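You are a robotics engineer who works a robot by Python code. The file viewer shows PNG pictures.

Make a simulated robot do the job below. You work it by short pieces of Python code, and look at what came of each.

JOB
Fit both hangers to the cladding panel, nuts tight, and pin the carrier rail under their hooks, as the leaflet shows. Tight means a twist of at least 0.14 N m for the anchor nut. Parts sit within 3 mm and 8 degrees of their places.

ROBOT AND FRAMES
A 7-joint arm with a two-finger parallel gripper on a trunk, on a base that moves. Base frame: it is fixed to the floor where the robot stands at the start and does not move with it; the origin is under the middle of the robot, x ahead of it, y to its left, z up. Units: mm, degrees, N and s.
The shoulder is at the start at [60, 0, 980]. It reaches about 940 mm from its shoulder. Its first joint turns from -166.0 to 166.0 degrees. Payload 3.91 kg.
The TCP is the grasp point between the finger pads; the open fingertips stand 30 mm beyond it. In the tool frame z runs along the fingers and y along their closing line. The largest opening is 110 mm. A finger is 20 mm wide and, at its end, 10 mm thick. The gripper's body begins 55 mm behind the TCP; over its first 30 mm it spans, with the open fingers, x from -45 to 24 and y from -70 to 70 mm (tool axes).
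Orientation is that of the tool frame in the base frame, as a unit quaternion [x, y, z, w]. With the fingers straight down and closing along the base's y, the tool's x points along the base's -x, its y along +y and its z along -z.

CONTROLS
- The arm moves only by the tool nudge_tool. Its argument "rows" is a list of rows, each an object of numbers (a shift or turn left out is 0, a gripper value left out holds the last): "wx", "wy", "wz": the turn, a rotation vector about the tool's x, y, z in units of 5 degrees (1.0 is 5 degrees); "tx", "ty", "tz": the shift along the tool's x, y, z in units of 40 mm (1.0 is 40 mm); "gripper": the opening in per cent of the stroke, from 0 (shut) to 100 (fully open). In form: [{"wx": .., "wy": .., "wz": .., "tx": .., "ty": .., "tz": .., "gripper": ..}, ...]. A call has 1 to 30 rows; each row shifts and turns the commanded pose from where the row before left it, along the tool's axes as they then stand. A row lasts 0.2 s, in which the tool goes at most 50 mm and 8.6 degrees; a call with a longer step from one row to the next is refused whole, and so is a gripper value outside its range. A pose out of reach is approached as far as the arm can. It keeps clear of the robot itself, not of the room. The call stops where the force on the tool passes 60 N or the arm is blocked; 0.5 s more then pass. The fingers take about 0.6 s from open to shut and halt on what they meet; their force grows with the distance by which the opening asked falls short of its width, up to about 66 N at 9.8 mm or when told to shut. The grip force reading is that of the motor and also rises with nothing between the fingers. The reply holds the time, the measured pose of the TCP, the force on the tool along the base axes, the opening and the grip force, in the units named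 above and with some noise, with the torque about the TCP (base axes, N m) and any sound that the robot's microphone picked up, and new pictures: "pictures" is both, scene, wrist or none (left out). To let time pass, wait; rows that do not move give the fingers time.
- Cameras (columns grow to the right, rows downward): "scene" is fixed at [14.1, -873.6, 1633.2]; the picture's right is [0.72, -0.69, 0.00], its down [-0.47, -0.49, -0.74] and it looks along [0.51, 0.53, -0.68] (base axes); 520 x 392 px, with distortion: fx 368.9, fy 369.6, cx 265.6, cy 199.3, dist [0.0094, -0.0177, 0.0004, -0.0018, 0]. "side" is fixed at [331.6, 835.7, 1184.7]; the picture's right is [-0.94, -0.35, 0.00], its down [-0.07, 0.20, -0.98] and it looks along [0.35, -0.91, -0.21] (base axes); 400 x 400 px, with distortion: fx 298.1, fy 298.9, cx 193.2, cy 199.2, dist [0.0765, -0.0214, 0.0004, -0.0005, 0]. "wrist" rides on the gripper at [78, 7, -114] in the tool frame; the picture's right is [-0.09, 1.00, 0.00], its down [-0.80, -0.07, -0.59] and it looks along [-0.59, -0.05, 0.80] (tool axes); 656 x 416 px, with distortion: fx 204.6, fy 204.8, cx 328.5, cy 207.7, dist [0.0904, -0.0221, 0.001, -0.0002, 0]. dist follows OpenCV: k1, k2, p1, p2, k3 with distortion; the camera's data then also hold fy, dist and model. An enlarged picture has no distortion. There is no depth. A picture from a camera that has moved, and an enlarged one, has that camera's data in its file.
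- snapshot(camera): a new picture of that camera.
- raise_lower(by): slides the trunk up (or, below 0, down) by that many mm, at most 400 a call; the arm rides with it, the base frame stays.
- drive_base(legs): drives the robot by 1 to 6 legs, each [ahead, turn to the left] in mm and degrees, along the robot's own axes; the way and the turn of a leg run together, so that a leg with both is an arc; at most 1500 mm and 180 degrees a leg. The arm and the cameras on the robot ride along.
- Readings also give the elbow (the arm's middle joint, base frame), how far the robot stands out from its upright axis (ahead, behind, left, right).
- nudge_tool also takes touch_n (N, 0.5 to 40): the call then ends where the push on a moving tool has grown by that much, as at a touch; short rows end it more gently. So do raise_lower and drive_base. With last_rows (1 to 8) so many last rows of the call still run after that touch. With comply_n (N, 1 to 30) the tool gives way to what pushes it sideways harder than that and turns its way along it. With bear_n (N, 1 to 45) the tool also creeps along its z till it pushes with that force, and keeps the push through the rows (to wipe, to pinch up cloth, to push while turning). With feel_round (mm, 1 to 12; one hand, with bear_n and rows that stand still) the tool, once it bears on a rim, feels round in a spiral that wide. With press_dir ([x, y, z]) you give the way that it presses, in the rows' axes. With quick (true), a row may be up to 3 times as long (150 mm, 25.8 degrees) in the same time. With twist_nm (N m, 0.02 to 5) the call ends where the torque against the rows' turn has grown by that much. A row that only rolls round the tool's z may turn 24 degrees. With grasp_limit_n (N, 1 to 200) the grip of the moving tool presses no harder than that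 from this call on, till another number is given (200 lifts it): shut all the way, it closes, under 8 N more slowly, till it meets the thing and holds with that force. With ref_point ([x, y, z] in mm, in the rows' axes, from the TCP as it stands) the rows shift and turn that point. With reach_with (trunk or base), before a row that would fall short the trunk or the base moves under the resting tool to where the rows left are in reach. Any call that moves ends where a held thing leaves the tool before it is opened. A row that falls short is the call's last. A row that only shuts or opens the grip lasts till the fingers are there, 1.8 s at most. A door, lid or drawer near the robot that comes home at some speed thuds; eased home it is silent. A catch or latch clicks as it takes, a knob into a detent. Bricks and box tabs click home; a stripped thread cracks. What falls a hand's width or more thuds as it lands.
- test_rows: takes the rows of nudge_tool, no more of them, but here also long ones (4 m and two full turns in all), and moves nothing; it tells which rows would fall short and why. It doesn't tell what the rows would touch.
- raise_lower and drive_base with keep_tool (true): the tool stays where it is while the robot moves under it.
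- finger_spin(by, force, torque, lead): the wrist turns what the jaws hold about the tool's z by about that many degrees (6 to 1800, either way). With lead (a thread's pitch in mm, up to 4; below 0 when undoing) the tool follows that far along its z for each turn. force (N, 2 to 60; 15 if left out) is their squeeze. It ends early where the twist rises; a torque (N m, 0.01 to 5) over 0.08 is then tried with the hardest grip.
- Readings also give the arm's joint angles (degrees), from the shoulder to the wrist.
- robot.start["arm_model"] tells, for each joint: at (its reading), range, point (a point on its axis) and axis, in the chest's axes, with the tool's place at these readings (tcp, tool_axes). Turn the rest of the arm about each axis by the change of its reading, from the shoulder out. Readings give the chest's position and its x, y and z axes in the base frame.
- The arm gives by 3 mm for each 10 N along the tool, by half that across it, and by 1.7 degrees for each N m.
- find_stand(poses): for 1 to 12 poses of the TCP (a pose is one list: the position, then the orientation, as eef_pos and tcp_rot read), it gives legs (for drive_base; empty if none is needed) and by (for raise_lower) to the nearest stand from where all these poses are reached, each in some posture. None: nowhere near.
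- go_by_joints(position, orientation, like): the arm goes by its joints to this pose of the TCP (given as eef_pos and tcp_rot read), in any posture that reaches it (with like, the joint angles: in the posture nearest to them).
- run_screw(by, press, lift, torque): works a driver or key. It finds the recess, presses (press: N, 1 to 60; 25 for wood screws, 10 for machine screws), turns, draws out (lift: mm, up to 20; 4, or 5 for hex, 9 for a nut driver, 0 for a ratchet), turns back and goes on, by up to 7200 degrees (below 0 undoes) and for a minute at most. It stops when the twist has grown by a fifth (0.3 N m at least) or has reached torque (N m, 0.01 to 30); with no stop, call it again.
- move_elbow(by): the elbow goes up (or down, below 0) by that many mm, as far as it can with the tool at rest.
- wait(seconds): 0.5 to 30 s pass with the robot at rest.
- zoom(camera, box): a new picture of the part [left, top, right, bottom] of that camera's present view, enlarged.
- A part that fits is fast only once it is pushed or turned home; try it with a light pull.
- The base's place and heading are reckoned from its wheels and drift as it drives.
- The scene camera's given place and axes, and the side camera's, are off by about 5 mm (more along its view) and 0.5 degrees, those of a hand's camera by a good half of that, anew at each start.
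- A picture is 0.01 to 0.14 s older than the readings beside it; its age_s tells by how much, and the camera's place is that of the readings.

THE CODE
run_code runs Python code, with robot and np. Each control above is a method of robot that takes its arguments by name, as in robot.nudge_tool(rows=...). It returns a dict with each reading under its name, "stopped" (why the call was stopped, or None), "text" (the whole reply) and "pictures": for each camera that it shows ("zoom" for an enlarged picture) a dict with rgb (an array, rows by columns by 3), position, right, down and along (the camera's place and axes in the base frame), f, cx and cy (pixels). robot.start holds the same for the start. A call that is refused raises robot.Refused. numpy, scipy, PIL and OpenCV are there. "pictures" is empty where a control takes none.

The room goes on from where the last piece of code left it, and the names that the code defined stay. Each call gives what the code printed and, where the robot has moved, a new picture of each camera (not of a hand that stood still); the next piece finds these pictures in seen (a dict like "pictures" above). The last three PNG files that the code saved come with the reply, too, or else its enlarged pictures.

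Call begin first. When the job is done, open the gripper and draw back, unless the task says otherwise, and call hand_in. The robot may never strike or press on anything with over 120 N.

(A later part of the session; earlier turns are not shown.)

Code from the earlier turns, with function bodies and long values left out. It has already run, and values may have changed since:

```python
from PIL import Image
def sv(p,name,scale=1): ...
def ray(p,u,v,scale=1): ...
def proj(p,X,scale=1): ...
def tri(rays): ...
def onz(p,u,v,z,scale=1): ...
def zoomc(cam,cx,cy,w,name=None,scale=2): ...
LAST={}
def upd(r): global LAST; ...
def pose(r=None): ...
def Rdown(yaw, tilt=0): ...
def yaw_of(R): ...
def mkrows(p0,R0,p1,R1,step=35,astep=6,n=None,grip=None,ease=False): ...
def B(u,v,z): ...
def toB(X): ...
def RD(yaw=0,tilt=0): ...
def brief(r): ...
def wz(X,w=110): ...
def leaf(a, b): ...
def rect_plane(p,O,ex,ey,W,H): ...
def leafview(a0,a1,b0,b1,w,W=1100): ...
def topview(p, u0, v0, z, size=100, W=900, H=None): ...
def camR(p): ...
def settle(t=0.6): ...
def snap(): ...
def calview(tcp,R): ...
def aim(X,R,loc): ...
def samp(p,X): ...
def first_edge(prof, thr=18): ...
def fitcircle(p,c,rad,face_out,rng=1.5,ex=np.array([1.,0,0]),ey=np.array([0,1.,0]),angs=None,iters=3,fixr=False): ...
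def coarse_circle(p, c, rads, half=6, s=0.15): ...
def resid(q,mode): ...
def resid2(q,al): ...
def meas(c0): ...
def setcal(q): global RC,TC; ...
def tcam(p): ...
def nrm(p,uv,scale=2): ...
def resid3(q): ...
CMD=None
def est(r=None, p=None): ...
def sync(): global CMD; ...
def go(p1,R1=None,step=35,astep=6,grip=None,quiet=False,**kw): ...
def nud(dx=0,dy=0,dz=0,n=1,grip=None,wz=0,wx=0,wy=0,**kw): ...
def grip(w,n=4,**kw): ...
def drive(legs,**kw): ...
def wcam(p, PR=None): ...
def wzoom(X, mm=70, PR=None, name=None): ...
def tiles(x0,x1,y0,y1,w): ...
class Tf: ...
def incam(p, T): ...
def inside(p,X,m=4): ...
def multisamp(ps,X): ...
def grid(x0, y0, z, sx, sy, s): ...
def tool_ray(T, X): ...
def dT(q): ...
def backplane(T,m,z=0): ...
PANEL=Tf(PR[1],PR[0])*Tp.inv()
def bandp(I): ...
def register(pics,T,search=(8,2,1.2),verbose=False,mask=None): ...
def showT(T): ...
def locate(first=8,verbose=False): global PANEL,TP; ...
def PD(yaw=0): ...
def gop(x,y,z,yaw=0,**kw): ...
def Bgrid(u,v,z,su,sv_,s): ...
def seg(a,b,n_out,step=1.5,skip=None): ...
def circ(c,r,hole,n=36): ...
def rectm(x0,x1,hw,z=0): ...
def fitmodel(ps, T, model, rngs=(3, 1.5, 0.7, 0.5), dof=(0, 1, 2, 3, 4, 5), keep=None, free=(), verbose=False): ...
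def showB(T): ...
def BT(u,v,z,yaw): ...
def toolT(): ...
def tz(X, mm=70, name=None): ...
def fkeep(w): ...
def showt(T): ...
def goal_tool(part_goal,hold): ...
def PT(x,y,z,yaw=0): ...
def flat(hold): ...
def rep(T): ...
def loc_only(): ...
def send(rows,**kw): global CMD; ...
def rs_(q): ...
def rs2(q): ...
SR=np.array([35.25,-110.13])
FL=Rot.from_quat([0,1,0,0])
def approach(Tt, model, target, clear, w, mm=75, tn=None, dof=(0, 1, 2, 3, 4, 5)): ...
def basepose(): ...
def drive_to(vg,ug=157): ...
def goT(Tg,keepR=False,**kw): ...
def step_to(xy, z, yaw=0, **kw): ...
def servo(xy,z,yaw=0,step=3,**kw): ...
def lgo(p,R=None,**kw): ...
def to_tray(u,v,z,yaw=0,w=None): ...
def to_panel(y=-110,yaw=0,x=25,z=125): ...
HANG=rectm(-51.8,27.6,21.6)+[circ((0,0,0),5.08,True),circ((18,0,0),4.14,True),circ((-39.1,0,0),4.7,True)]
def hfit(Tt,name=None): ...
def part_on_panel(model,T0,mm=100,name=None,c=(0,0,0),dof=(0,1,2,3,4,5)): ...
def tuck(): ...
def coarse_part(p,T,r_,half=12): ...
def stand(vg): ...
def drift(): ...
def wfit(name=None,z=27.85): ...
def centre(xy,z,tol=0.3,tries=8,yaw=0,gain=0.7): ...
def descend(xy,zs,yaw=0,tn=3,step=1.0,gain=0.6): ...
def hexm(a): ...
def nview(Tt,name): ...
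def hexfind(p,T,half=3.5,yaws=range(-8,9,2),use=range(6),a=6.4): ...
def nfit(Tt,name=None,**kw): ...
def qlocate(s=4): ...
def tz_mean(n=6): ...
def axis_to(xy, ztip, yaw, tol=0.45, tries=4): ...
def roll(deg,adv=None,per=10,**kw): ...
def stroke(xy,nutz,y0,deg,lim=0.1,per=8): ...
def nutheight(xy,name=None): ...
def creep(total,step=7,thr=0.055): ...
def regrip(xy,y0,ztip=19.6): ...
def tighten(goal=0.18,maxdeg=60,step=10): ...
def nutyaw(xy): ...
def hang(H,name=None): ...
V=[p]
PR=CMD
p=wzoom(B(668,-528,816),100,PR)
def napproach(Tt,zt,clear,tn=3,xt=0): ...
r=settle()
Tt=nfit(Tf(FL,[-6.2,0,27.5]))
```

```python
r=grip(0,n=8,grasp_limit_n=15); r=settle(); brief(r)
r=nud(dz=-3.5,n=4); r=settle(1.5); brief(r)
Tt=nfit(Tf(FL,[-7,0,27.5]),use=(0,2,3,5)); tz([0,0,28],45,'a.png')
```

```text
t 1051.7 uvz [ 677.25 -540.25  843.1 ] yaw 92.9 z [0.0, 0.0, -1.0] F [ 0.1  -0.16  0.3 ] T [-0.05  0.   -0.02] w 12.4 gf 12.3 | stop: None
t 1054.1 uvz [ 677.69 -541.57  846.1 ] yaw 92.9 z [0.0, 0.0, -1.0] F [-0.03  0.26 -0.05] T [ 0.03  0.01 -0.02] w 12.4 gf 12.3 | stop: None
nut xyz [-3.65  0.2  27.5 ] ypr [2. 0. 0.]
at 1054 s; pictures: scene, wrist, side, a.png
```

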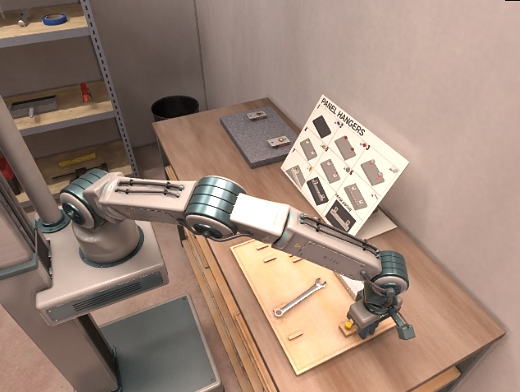

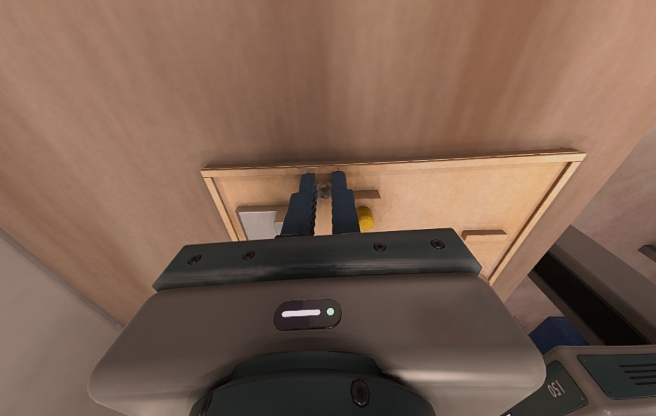

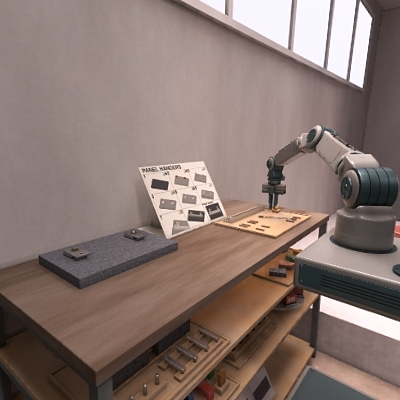

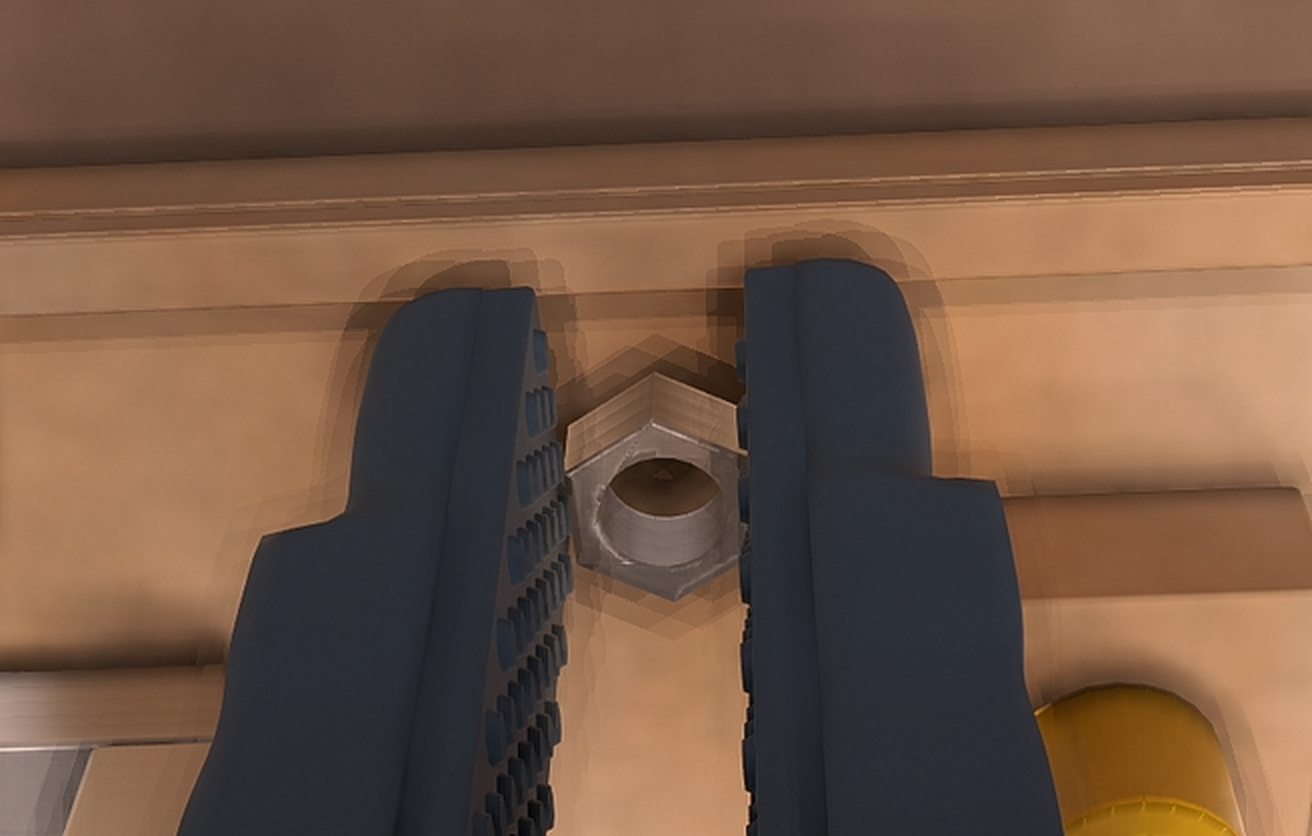

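```python
r=nud(dz=-32,n=6); brief(r)
go(B(655,-455,878),step=10,quiet=True); go(B(648,-452,870),RD(0),step=10,astep=5,quiet=True); sync()
go(B(648,-452,848),step=5,quiet=True,touch_n=3)
r=nud(dz=8,n=16,touch_n=2.5); r=settle(); brief(r)
tz([0,0,28],45,'a.png')
assert abs(toB(est()[0])[2]-843)<2
r=grip(20,n=6); r=settle(); brief(r)
Tt=nfit(Tf(FL,[-7,0,27.5]),'b.png',half=1.5)
```

```text
t 1055.7 uvz [ 676.62 -541.83  878.3 ] yaw 93.0 z [0.0, 0.0, -1.0] F [ 0.25  0.19 -0.5 ] T [-0.07 -0.01  0.  ] w 12.4 gf 12.2 | stop: None
t 1067.0 uvz [ 646.19 -453.2   842.4 ] yaw -0.0 z [0.002, 0.0, -1.0] F [0.14 0.24 0.15] T [-0.    0.01 -0.01] w 12.4 gf 11.7 | stop: None
t 1069.2 uvz [ 646.31 -453.26  842.3 ] yaw -0.0 z [0.002, 0.0, -1.0] F [ 0.09  0.02 -0.31] T [0.01 0.   0.  ] w 20.4 gf 0.1 | stop: None
nut xyz [-7.5  -0.05 27.5 ] ypr [0. 0. 0.]
at 1069 s; pictures: scene, wrist, side, a.png, b.png
```

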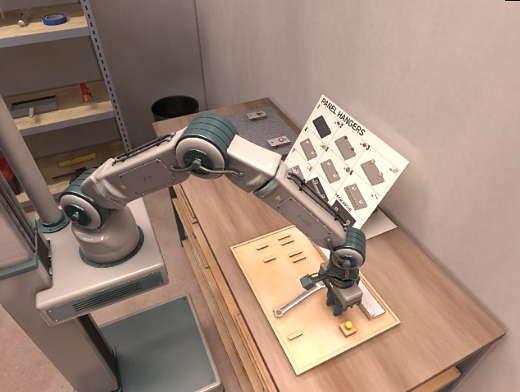

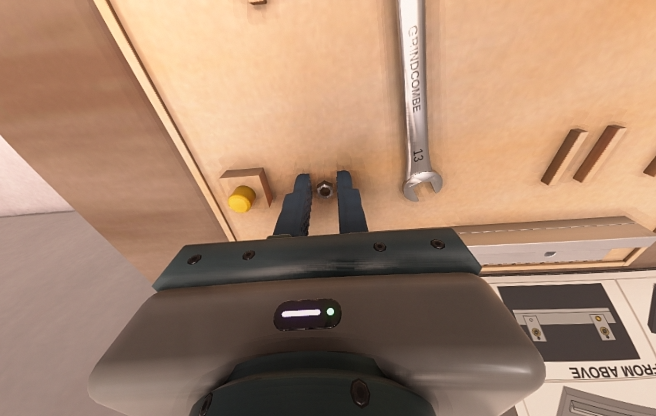

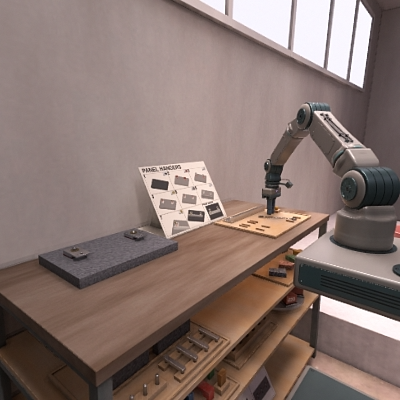

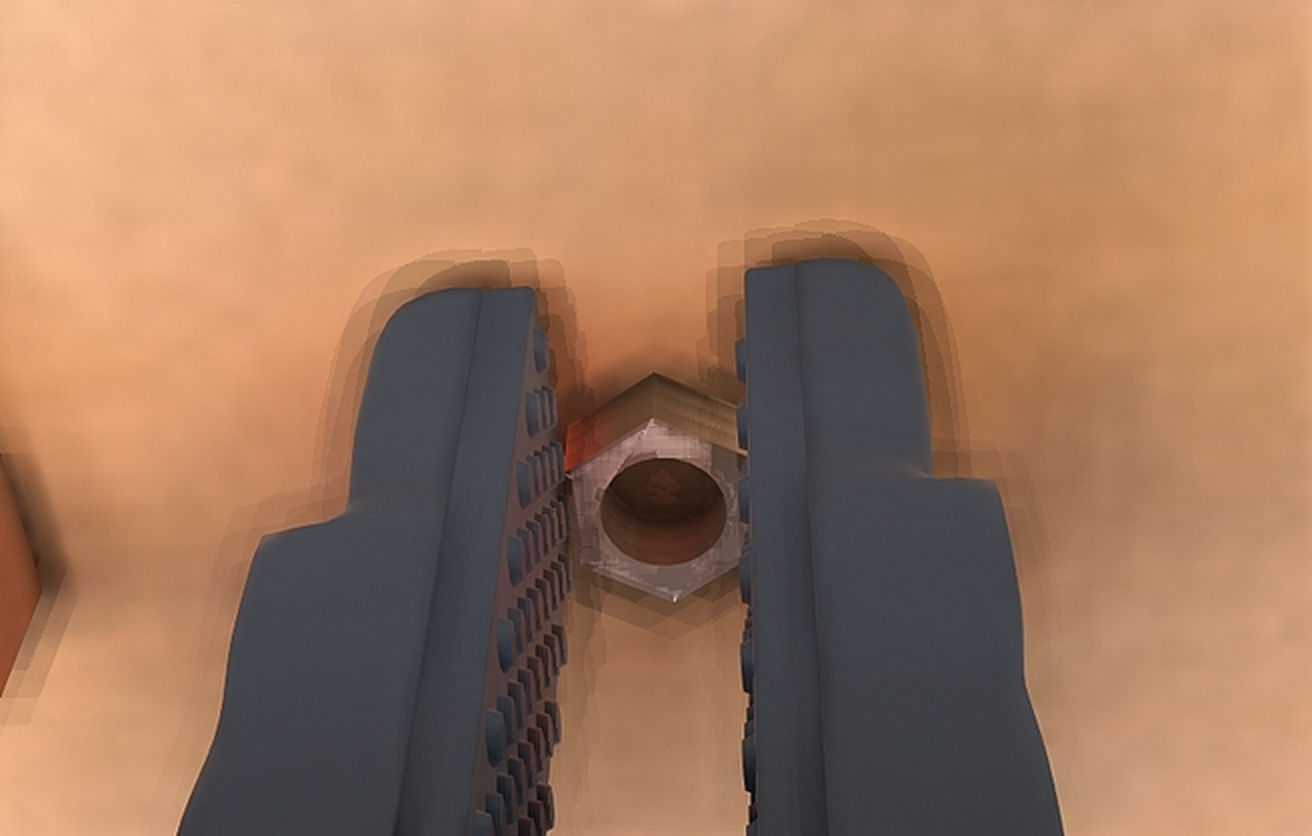

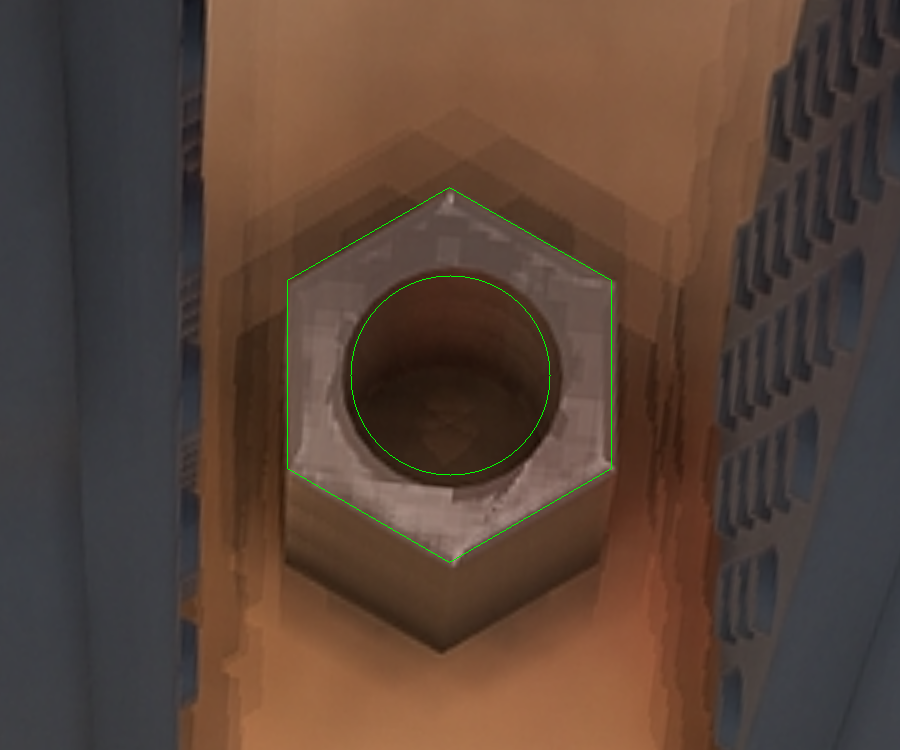

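```python
r=nud(dx=Tt.t[0],dy=Tt.t[1],dz=1.5,n=3); settle(0.5)
Tt=nfit(Tf(FL,[0,0,26]),half=1.8)
r=nud(dx=Tt.t[0]*0.6,dy=Tt.t[1]*0.6,dz=5,n=10,touch_n=3); r=settle(); brief(r)
Tt=nfit(Tf(FL,[0,0,23.75]),half=1.8)
for k in range(6):
    if abs(Tt.t[0])<0.25: break
    r=nud(dx=Tt.t[0]*0.5,dy=Tt.t[1]*0.3,n=1); settle(0.5); Tt=nfit(Tf(FL,[0,0,23.75]),yaws=[0],half=1.8); print(LAST['mean force'])
r=grip(0,n=8,grasp_limit_n=25); r=settle(); brief(r)
r=nud(dz=-4,n=4); r=nud(dz=-30,n=4); r=settle(); brief(r)
Tt=nfit(Tf(FL,[0,0,23.75]),'a.png',use=(0,2,3,5),yaws=[-2,0,2],half=1.5)
```

```text
nut xyz [ 1.15 -0.25 26.  ] ypr [0. 0. 0.]
t 1073.1 uvz [ 655.71 -452.04  839.3 ] yaw -0.0 z [0.002, 0.0, -1.0] F [-0.09  0.06  0.45] T [-0.01 -0.   -0.01] w 20.4 gf 0.1 | stop: None
nut xyz [ 1.05 -0.1  23.75] ypr [0. 0. 0.]
nut xyz [ 1.05 -0.1  23.75] ypr [0. 0. 0.]
[0.33, 0.62, 0.22]
nut xyz [-0.15  0.5  23.75] ypr [0. 0. 0.]
[0.38, -0.15, 0.11]
t 1077.9 uvz [ 653.65 -452.51  838.7 ] yaw -0.2 z [0.0, 0.0, -1.0] F [-0.19 -0.14  0.22] T [-0.01 -0.01  0.01] w 12.1 gf 22.7 | stop: None
t 1080.7 uvz [ 652.42 -451.66  872.3 ] yaw -0.1 z [-0.0, 0.002, -1.0] F [-0.25 -0.26  0.14] T [0.02 0.02 0.04] w 12.1 gf 22.3 | stop: None
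nut xyz [-0.15 -0.2  23.75] ypr [0. 0. 0.]
at 1081 s; pictures: scene, wrist, side, a.png
```

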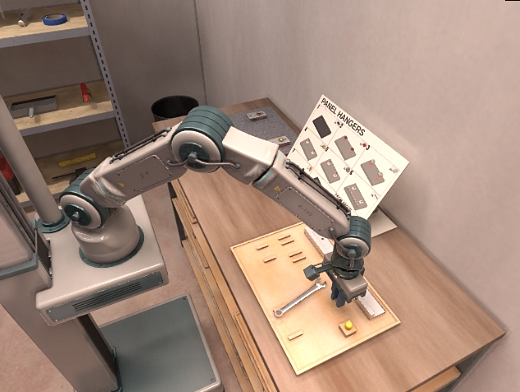

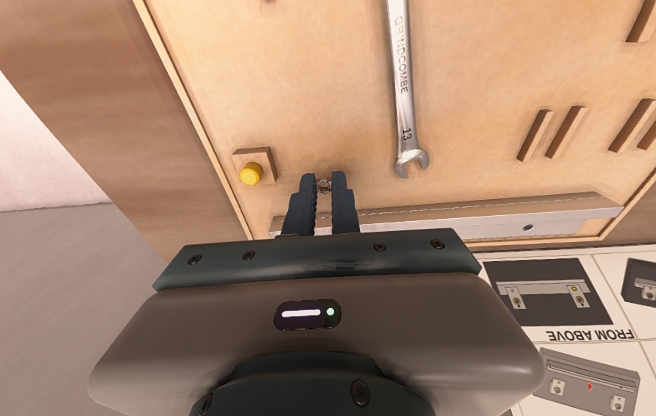

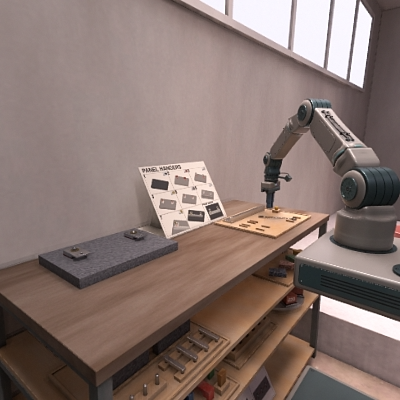

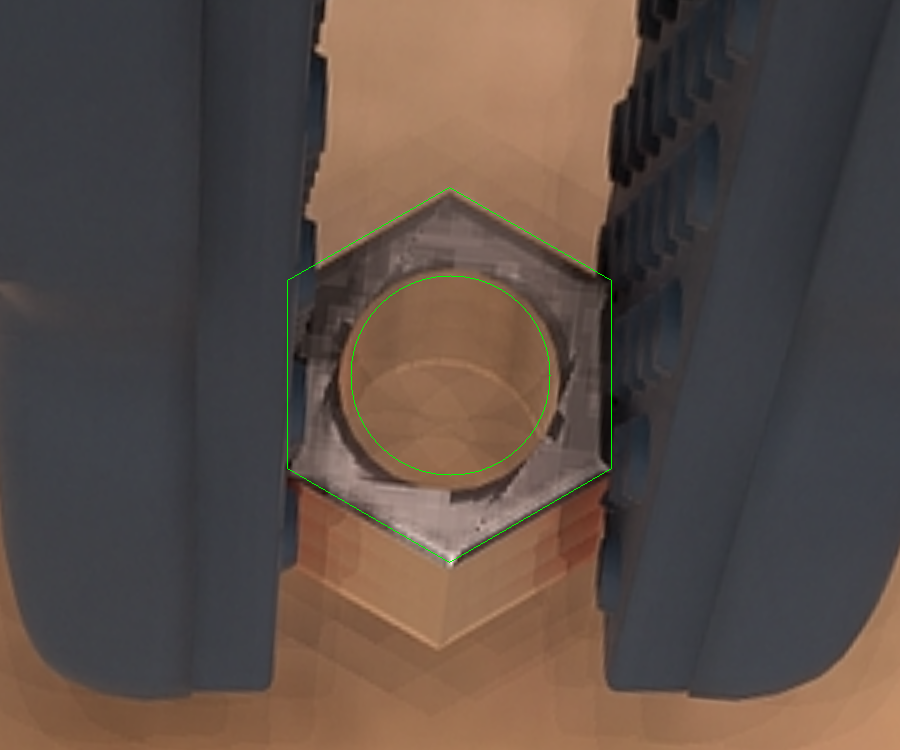

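```python
stand(60)
HOLD=Tf(FL,[-0.1,-0.2,30.2])
lgo(B(640,220,985),RD(0)); lgo(PANEL([10,-100,120]),PANEL.R*PD(0)); locate(18); print('drift',drift(),basepose())
gop(35,-110,85,25,quiet=True,astep=8); locate()
gop(35.3,-110.1,68,25,quiet=True); locate()
for c in (6,3): Q=servo(SR,25.55+c,yaw=25)
Q=centre(SR,26.8,yaw=25,gain=0.6)
Tt=nfit(Tf(FL,[0,0,23.75]),None,use=(0,2,3,5),yaws=[-2,0,2],half=1.5); tz([0,0,26],30,'a.png'); print(LAST['joint angles'])
```

```text
base [ 39.71 -65.83] 92.2 None
base [36.98 70.37] 0.1 None
base [128.94  71.45] -0.2 None
stand (array([127.2 ,  70.35]), np.float64(0.11725009424889166))
tool in panel: pos [  13.57 -105.02  121.14] yaw -0.25 z-axis [3.17 2.65] mrad n 516 e 0.011 | corr [ 3.65 -3.44 -0.35]
drift [-28.2   12.26   1.15] (array([126.98,  70.38]), np.float64(0.12992805605276558))
tool in panel: pos [  33.77 -109.05   84.59] yaw 25.06 z-axis [-2.69 -4.28] mrad n 364 e 0.012 | corr [-1.23  0.95 -0.41]
tool in panel: pos [  35.94 -110.23   68.67] yaw 25.04 z-axis [0.89 3.7 ] mrad n 308 e 0.012 | corr [ 0.64 -0.13  0.67]
tool in panel: pos [  35.34 -109.61   60.89] yaw 25.05 z-axis [0.78 3.57] mrad n 280 e 0.011 | corr [ 0.29  0.5  -0.86]
   part in panel [  35.54 -109.64   30.69] yaw 25.04 F [-0.12 -0.08 -0.15]
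tool in panel: pos [  35.08 -110.41   59.18] yaw 25.04 z-axis [0.74 3.61] mrad n 277 e 0.011 | corr [ 0.03 -0.31  0.43]
   part in panel [  35.28 -110.44   28.98] yaw 25.04 F [-0.14 -0.21 -0.48]
tool in panel: pos [  35.28 -110.13   57.21] yaw 25.05 z-axis [0.77 3.61] mrad n 269 e 0.011 | corr [0.22 0.09 0.21]
   part in panel [  35.48 -110.16   27.01] yaw 25.04 F [-0.11 -0.43 -0.27]
nut xyz [-0.05  0.1  23.75] ypr [2. 0. 0.]
[-6.9, 60.7, 16.8, 54.7, -15.7, 66.5, -2.1]
at 1107 s; pictures: scene, wrist, side, a.png
```

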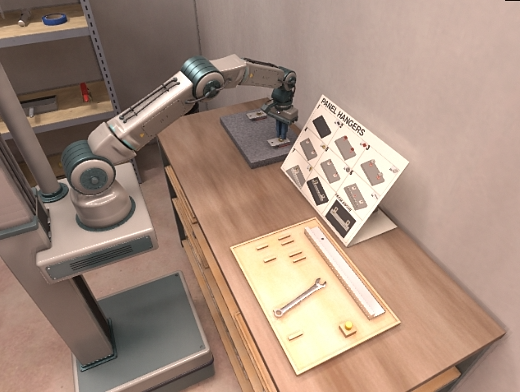

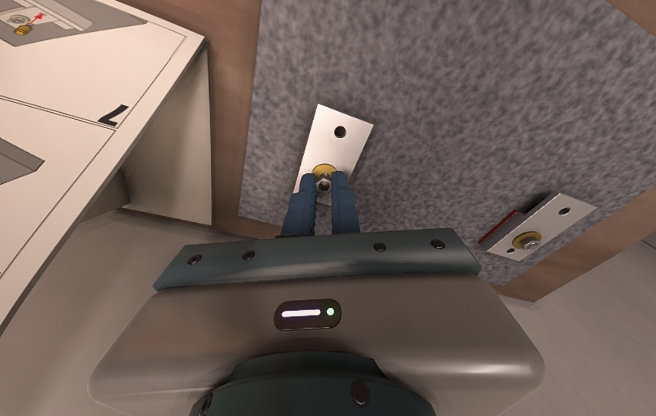

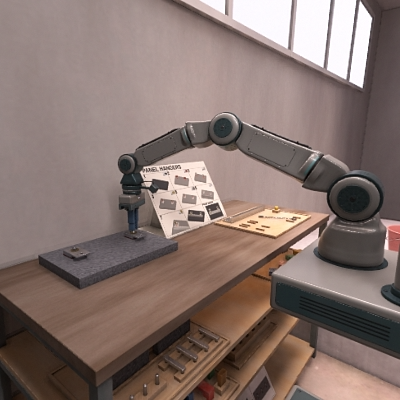

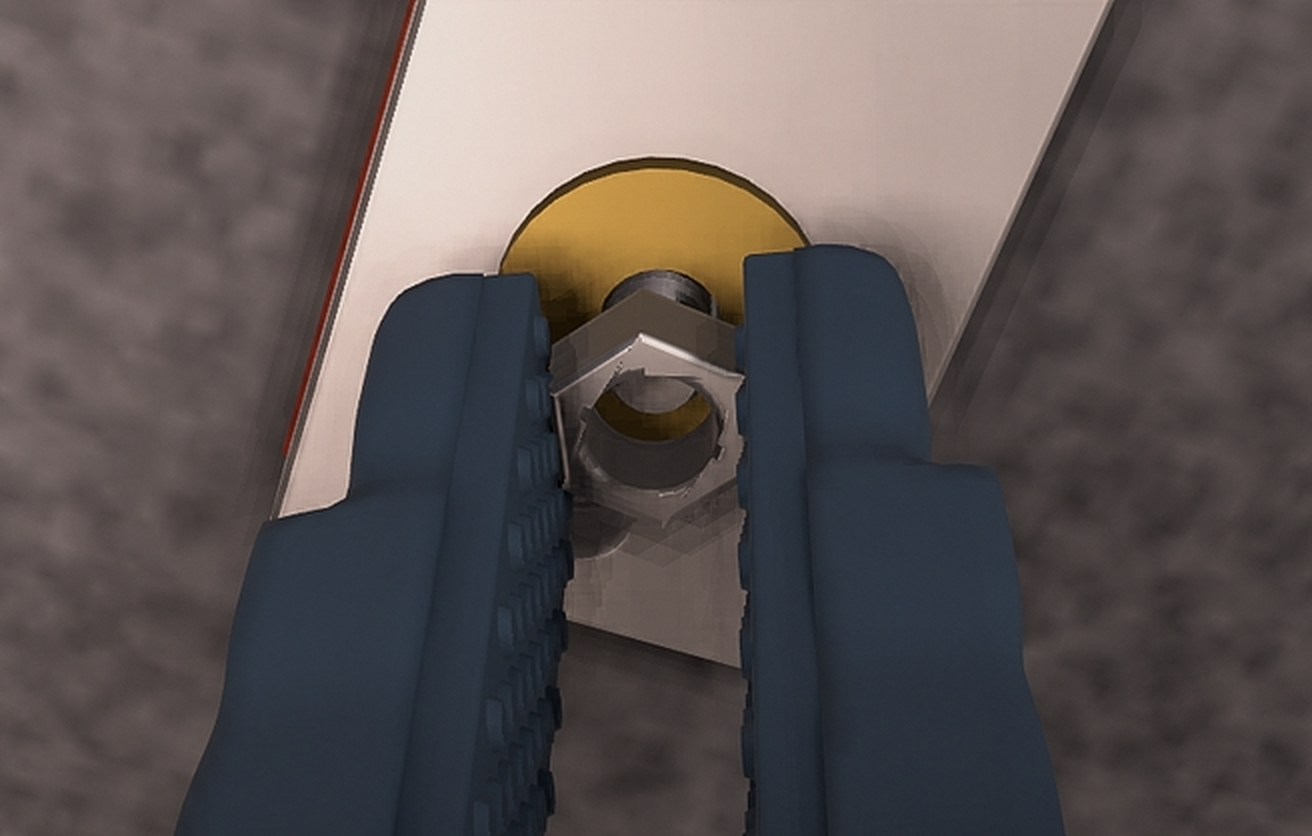

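```python
Q=descend(SR,[25.2,24,22.9,22.0],yaw=25,tn=3,step=0.4)
if LAST['mean force'][2]<0.6 and Q.t[2]>22.5:
    r=nud(dz=0.8,n=2); T=locate(4); Q=rep(T)
for k in range(2):
    r=roll(60,twist_nm=0.15); T=locate(4); rep(T); print(r['stopped'])
    if r['stopped']: break
r=nud(dz=-1.5,n=3); T=locate(4); rep(T)
tz([0,0,26],30,'a.png')
```

```text
tool in panel: pos [  34.44 -109.53   54.99] yaw 25.04 z-axis [1.03 3.62] mrad n 263 e 0.011 | corr [-0.7   0.58 -0.41]
   part in panel [  34.65 -109.56   24.79] yaw 25.04 F [0.4  0.01 0.02]
tool in panel: pos [  34.25 -110.38   55.03] yaw 25.04 z-axis [1.45 3.7 ] mrad n 267 e 0.013 | corr [-0.56 -0.51  0.83]
   part in panel [  34.47 -110.41   24.83] yaw 25.04 F [ 0.58 -0.12  0.27]
t 1111.8 uvz [846.72 240.35 882.8 ] yaw 23.9 z [-0.001, 0.004, -1.0] F [ 0.25 -0.76  1.6 ] T [ 0.01 -0.01  0.01] w 12.1 gf 22.4 | stop: stopped in row 5: the force on the tool changed by as much as was asked; the commanded pose now lies on the row's line, as far along as the tool got
tool in panel: pos [  35.12 -110.17   52.73] yaw 25.05 z-axis [1.34 3.41] mrad n 254 e 0.011 | corr [-0.36 -1.47 -0.75]
   part in panel [  35.33 -110.2    22.53] yaw 25.05 F [-0.43 -0.53  0.02]
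tool in panel: pos [  35.11 -110.18   52.71] yaw 25.05 z-axis [1.35 3.68] mrad n 254 e 0.011 | corr [-0.   -0.01  0.79]
   part in panel [  35.33 -110.21   22.51] yaw 25.05 F [-0.09 -0.34  2.85]
tool in panel: pos [  35.31 -110.06   52.43] yaw -35.09 z-axis [1.25 4.5 ] mrad n 310 e 0.015 | corr [ 0.2   0.11 -0.07]
   part in panel [  35.32 -110.15   22.23] yaw -35.09 F [1.77 2.02 0.36]
None
tool in panel: pos [  35.71 -110.11   52.19] yaw -95.24 z-axis [-4.53  0.6 ] mrad n 288 e 0.017 | corr [ 0.39 -0.05 -0.04]
   part in panel [  35.36 -110.18   21.99] yaw -95.24 F [-1.57  1.82  2.48]
None
tool in panel: pos [  35.71 -110.05   52.21] yaw -95.07 z-axis [-4.92 -1.56] mrad n 287 e 0.018 | corr [-0.    0.06 -1.48]
   part in panel [  35.36 -110.18   22.01] yaw -95.07 F [-0.36  0.32 -1.79]
at 1119 s; pictures: scene, wrist, side, a.png
```

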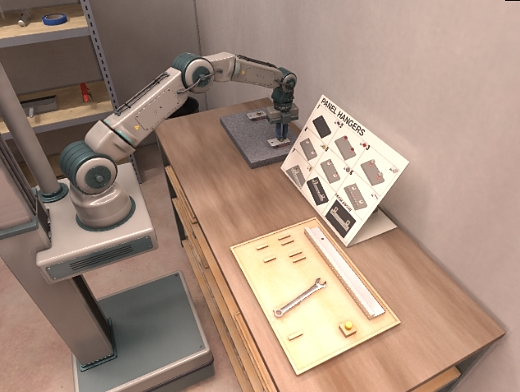

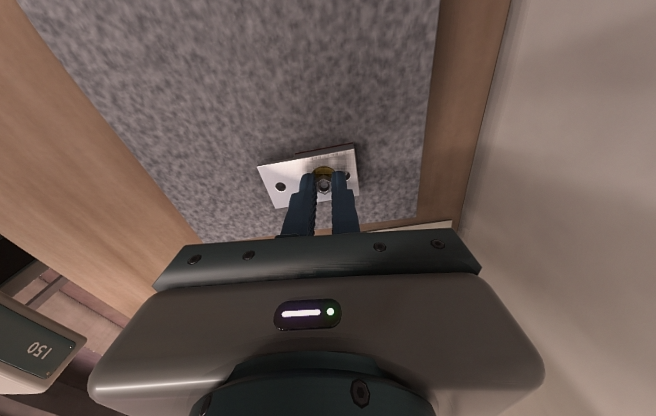

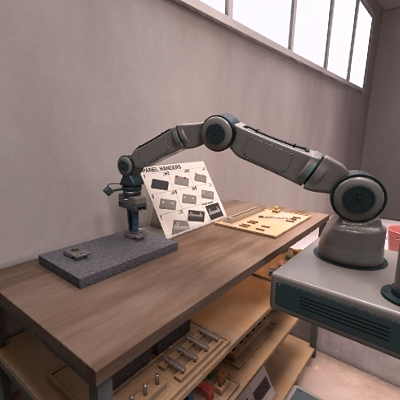

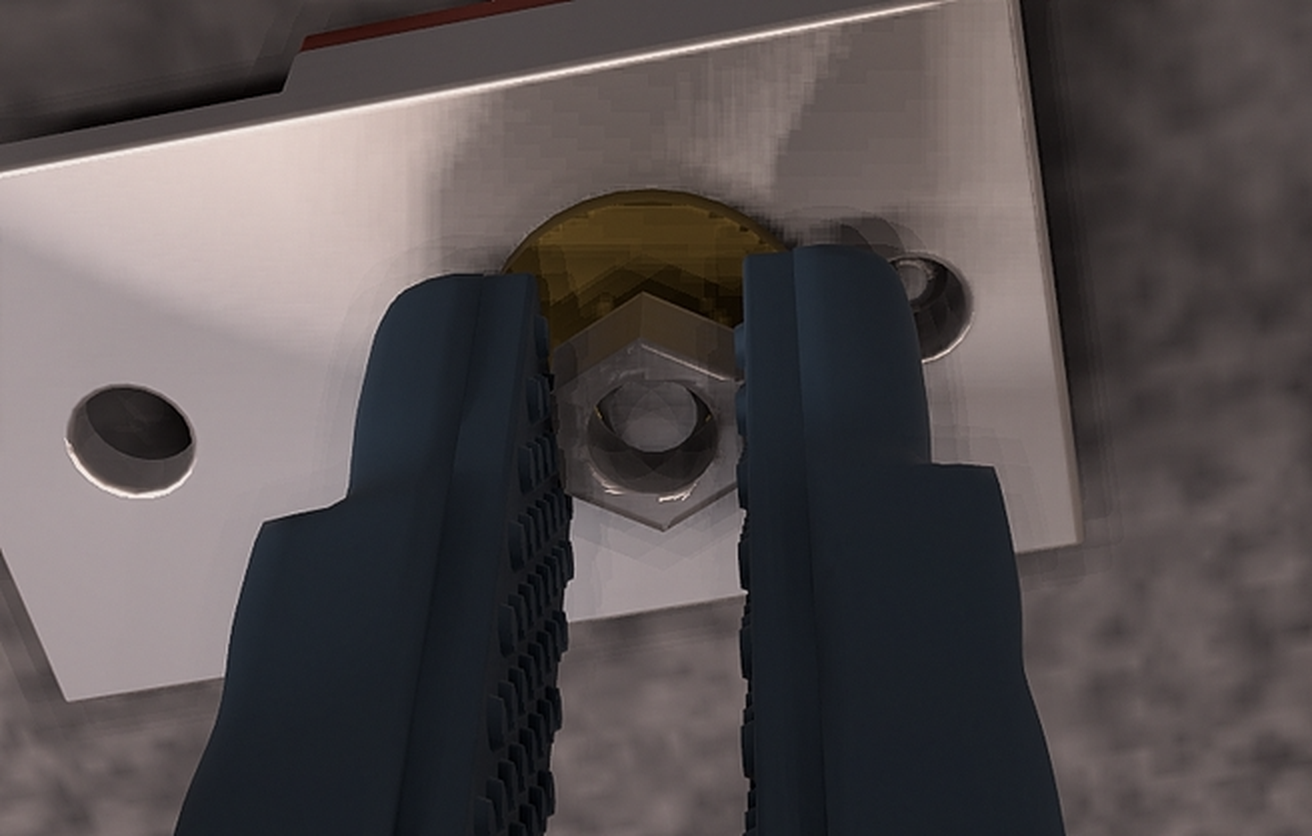

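```python
nz=22.0
for k in range(13):
    nz,st=stroke(SR,max(nz,18.1),yaw_of(TP.R)+120,120,lim=0.1,per=8 if nz>19 else 5)
    if st: break
print(yaw_of(TP.R)); nutheight(SR,'a.png')
HR=part_on_panel(HANG,PT(*SR,15.9),c=(-12,0,0),name='b.png',dof=(2,3,4))
```

```text
tip [  35.06 -110.46   23.09] w 12.4 turned 120.4 nut z 21.58 tip z 23.26 F [1.8, -2.17, 0.03] Tz -0.01 w 12.4 None
tip [  34.84 -109.84   23.1 ] w 12.2 turned 120.1 nut z 21.16 tip z 22.48 F [0.42, -1.4, -4.87] Tz 0.0 w 12.2 None
tip [  35.04 -110.2    23.  ] w 12.2 turned 120.4 nut z 20.75 tip z 23.15 F [2.61, -2.06, 0.58] Tz -0.02 w 12.2 None
tip [  35.22 -110.12   22.32] w 12.3 turned 119.9 nut z 20.33 tip z 22.46 F [-1.15, -0.68, -0.17] Tz 0.0 w 12.3 None
tip [  35.49 -110.13   21.4 ] w 12.6 turned 119.8 nut z 19.91 tip z 21.74 F [-0.68, -0.49, -0.02] Tz -0.04 w 12.6 None
tip [  34.78 -110.2    21.36] w 12.6 turned 120.3 nut z 19.50 tip z 20.57 F [2.13, -2.78, -0.22] Tz 0.05 w 12.6 None
tip [  35.21 -109.94   21.17] w 12.3 turned 120.3 nut z 19.08 tip z 21.02 F [4.35, -0.78, -0.15] Tz -0.01 w 12.3 None
tip [  35.41 -110.1    20.31] w 12.2 turned 120.1 nut z 18.66 tip z 19.93 F [1.96, -2.2, 0.08] Tz -0.03 w 12.2 None
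tip [  34.52 -110.76   20.49] w 12.3 turned 120.0 nut z 18.25 tip z 19.82 F [1.96, 1.92, 0.07] Tz 0.01 w 12.3 None
tip [  34.96 -110.13   19.93] w 12.4 turned 120.0 nut z 17.83 tip z 19.28 F [-0.57, -0.36, -0.14] Tz -0.01 w 12.4 None
tip [  34.96 -110.09   20.13] w 11.9 turned 67.3 nut z 17.87 tip z 19.44 F [-0.9, -0.77, 0.55] Tz -0.02 w 11.9 stopped in row 15: the torque grew by the amount asked; the commanded pose is now the measured one
-42.409336059770126
nut top edge [  35.08 -110.27   24.29] -> underside about 17.84 yaw in hand 0.0
on panel [  35.48 -110.64   15.9 ] [-0.25  0.   -0.  ] 143 0.051
at 1265 s; pictures: scene, wrist, side, a.png, b.png
```

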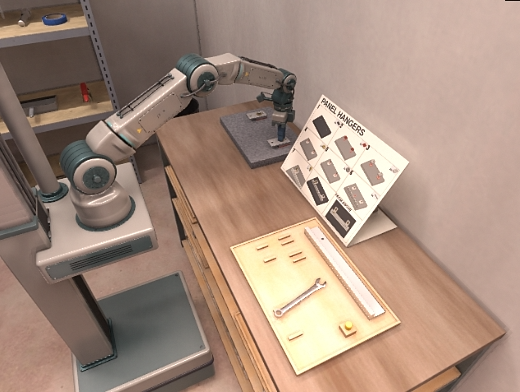

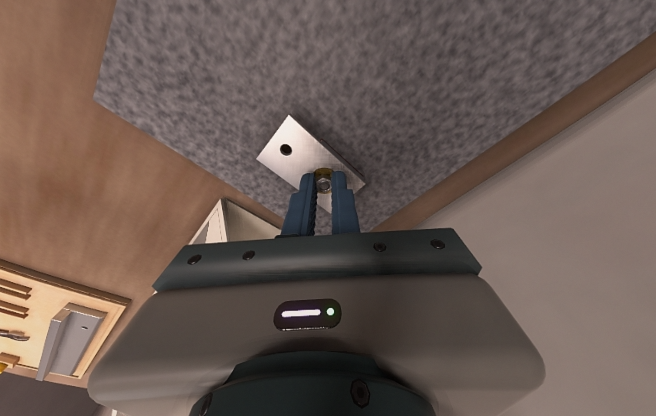

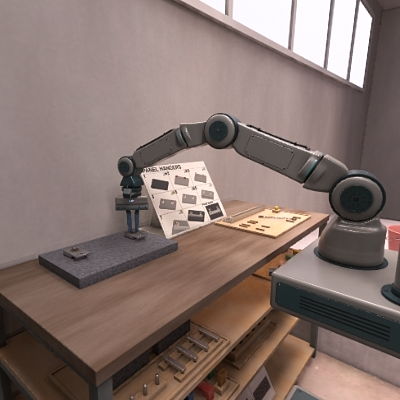

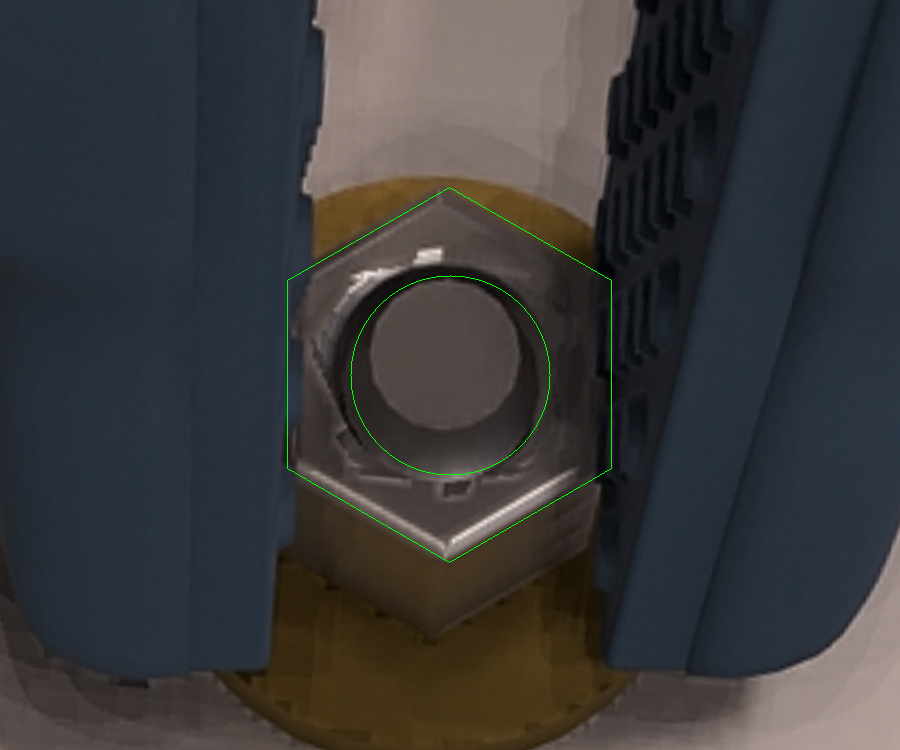

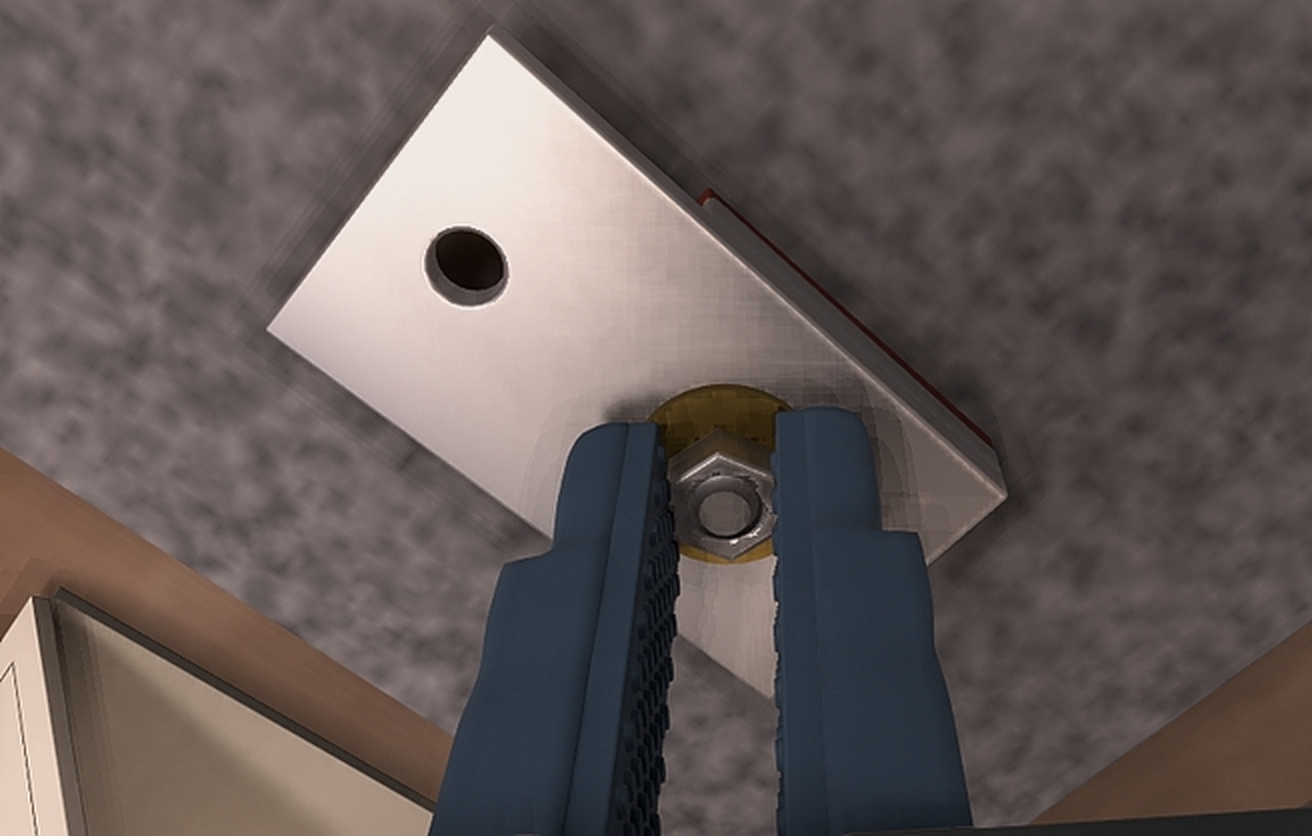

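```python
def tighten2(xy,goal=0.4,step=12,maxn=20):
    for k in range(maxn):
        if yaw_of(TP.R)<-85: regrip(xy,yaw_of(TP.R)+120 if yaw_of(TP.R)<-90 else yaw_of(TP.R)+60)
        r=roll(step,per=2.0,twist_nm=0.7); t0=r['wrist_torque'][2]; qlocate()
        print('yaw %.1f torque %.2f then %.2f'%(yaw_of(TP.R),t0,LAST['wrist_torque'][2]),r['grip_width'],r['stopped'],[k for k in r if k not in robot.start and k!='mean force' and 'joints allow' not in k])
        if t0>=goal or r['stopped']: break
regrip(SR,yaw_of(TP.R)+60)
tighten2(SR)
r=grip(26,n=5,grasp_limit_n=25); r=nud(dz=-25,n=3); qlocate()
gop(25,-110,85,0,quiet=True,astep=8,grip=56/1.1); locate()
HR=part_on_panel(HANG,PT(*SR,15.9,-3),c=(-12,0,0),name='a.png',dof=(2,3,4,5))
nview(nutyaw(SR),'b.png')
```

```text
regrip [  35.2  -110.02   19.35] 11.7 64.5 yaw 17.6 [-0.6, -0.4, 0.27]
yaw 5.7 torque 0.11 then 0.00 11.7 None []
yaw -6.1 torque 0.13 then 0.06 11.7 None []
yaw -18.1 torque 0.14 then 0.03 11.7 None []
yaw -30.1 torque 0.15 then 0.09 11.7 None []
yaw -42.1 torque 0.20 then 0.08 11.7 None []
yaw -54.3 torque 0.16 then 0.06 11.7 None []
yaw -66.2 torque 0.27 then 0.12 11.7 None []
yaw -78.1 torque 0.29 then 0.11 11.7 None []
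yaw -90.3 torque 0.30 then 0.16 11.7 None []
regrip [  34.96 -110.13   19.6 ] 11.9 60.7 yaw 29.6 [-0.34, -0.19, 0.53]
yaw 17.8 torque 0.18 then 0.13 12.0 None []
yaw 6.1 torque 0.40 then 0.16 12.0 None []
tool in panel: pos [  25.19 -111.54   85.68] yaw -0.12 z-axis [ 2.21 -4.79] mrad n 355 e 0.012 | corr [ 0.19 -1.54  0.68]
on panel [  35.57 -110.     15.57] [-2.85  0.    0.  ] 251 0.092
nut [  35.2  -109.78   24.2 ] yaw 9.0
at 1309 s; pictures: scene, wrist, side, a.png, b.png
```

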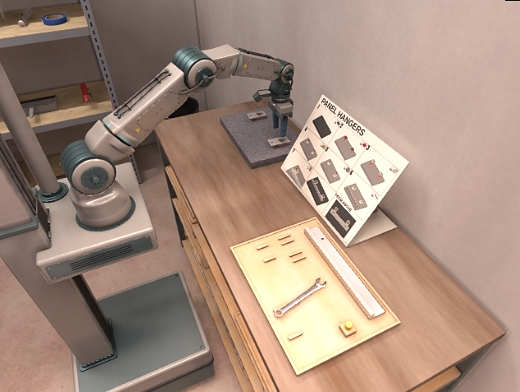

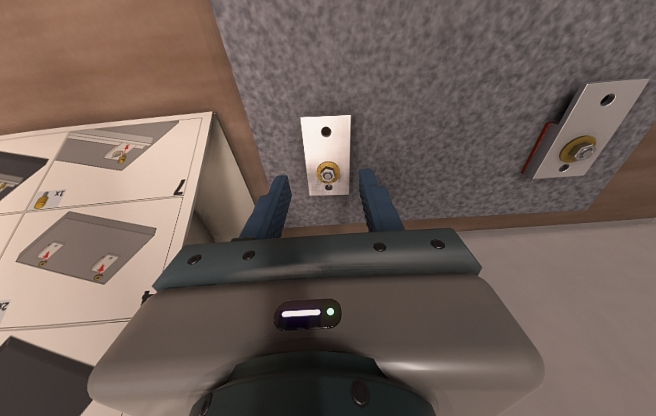

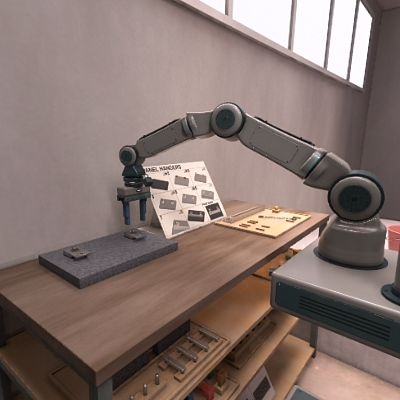

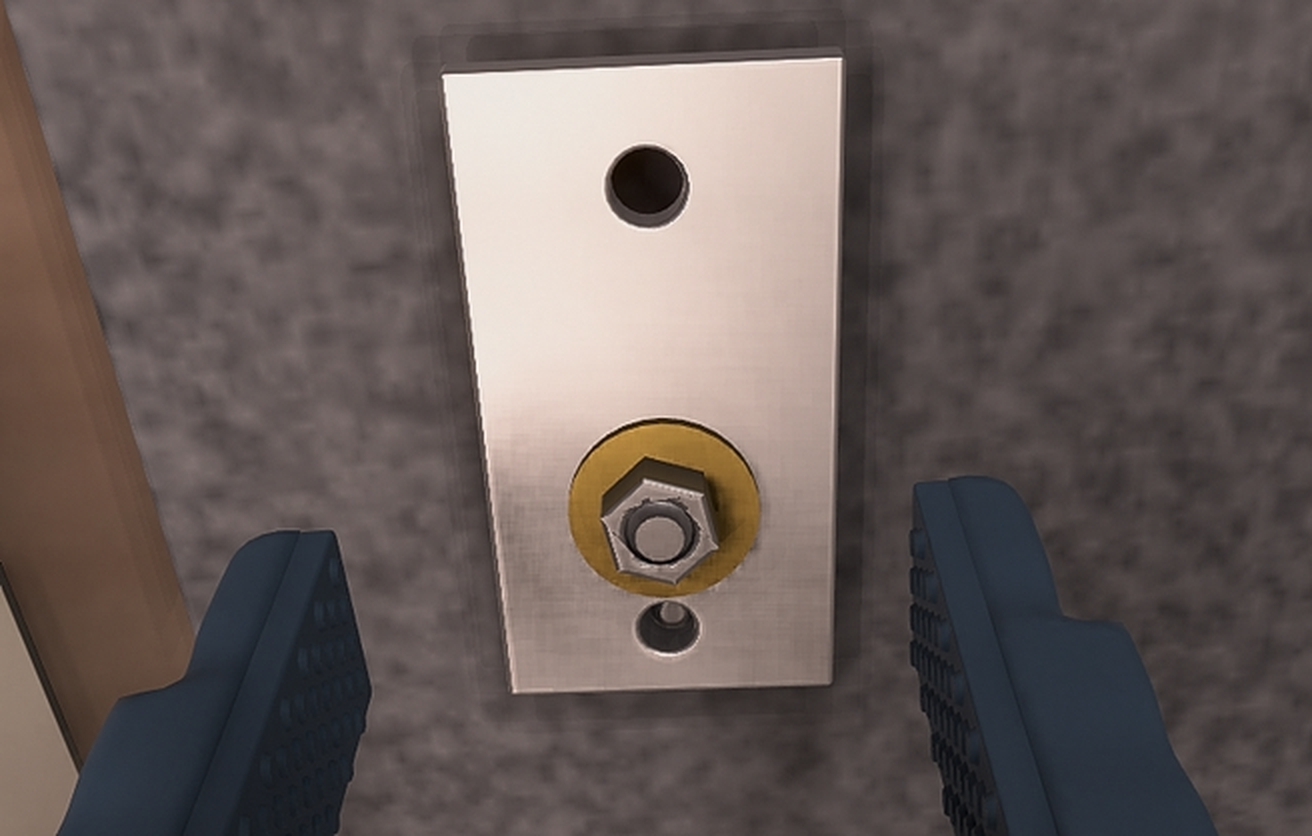

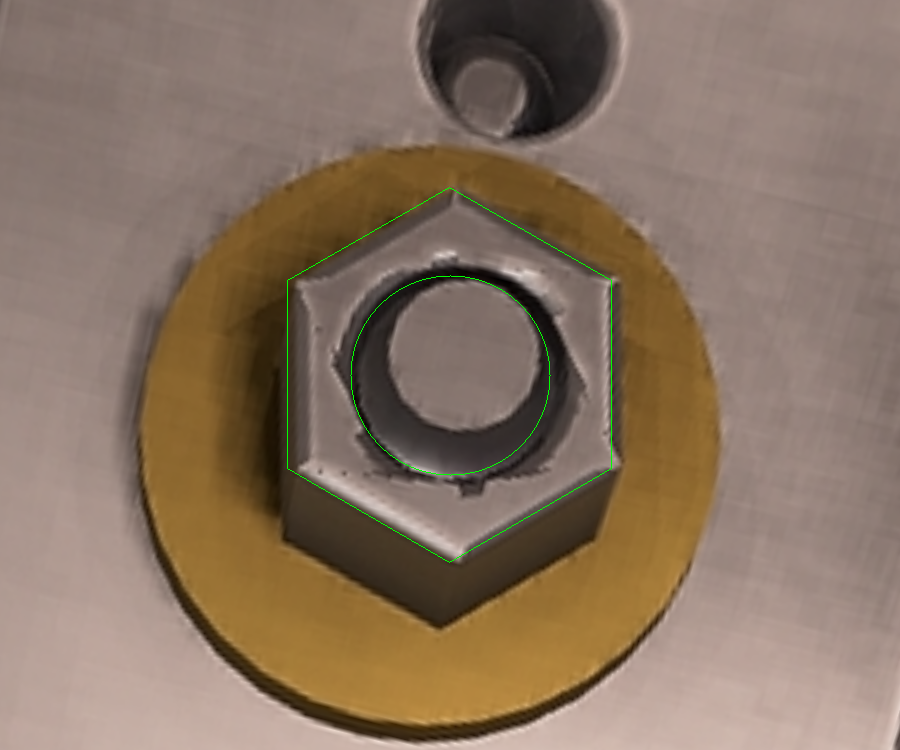

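```python
gop(35.3,-110.1,66,9,quiet=True,grip=24/1.1); qlocate(); print(axis_to(SR,33,9))
gop(35.3,-110.1,50,9,quiet=True,step=3,touch_n=4); qlocate(); tip=axis_to(SR,19.5,9)
r=grip(0,n=6,grasp_limit_n=25); r=grip(0,n=3,grasp_limit_n=60); qlocate(); print(tip,r['grip_width'],yaw_of(TP.R))
tighten(0.28,48,8)
r=grip(26,n=5,grasp_limit_n=25); r=nud(dz=-25,n=3); qlocate()
gop(25,-110,85,0,quiet=True,grip=56/1.1); qlocate()
HR=part_on_panel(HANG,HR,c=(-12,0,0),dof=(2,3,4,5))
nview(nutyaw(SR),'b.png')
```

```text
[  35.48 -110.07   33.14]
[  34.62 -110.65   19.47] 11.8 9.107995870549917
cmd 8.0 yaw 1.39 first 0.44 held 0.118 [0.14, 0.14, 0.11, 0.13, 0.11, 0.1] 11.9 None []
cmd 16.0 yaw -6.80 first 0.41 held 0.174 [0.21, 0.16, 0.17, 0.16, 0.21, 0.17] 11.9 None []
cmd 24.0 yaw -14.55 first 0.39 held 0.174 [0.22, 0.18, 0.16, 0.15, 0.2, 0.18] 11.9 None []
cmd 32.0 yaw -22.30 first 0.57 held 0.378 [0.43, 0.41, 0.39, 0.39, 0.36, 0.34] 12.1 None []
on panel [  35.58 -109.72   15.41] [-3.69  0.    0.  ] 253 0.086
nut [  35.2  -109.83   24.2 ] yaw -14.0
at 1348 s; pictures: scene, wrist, side, b.png
```

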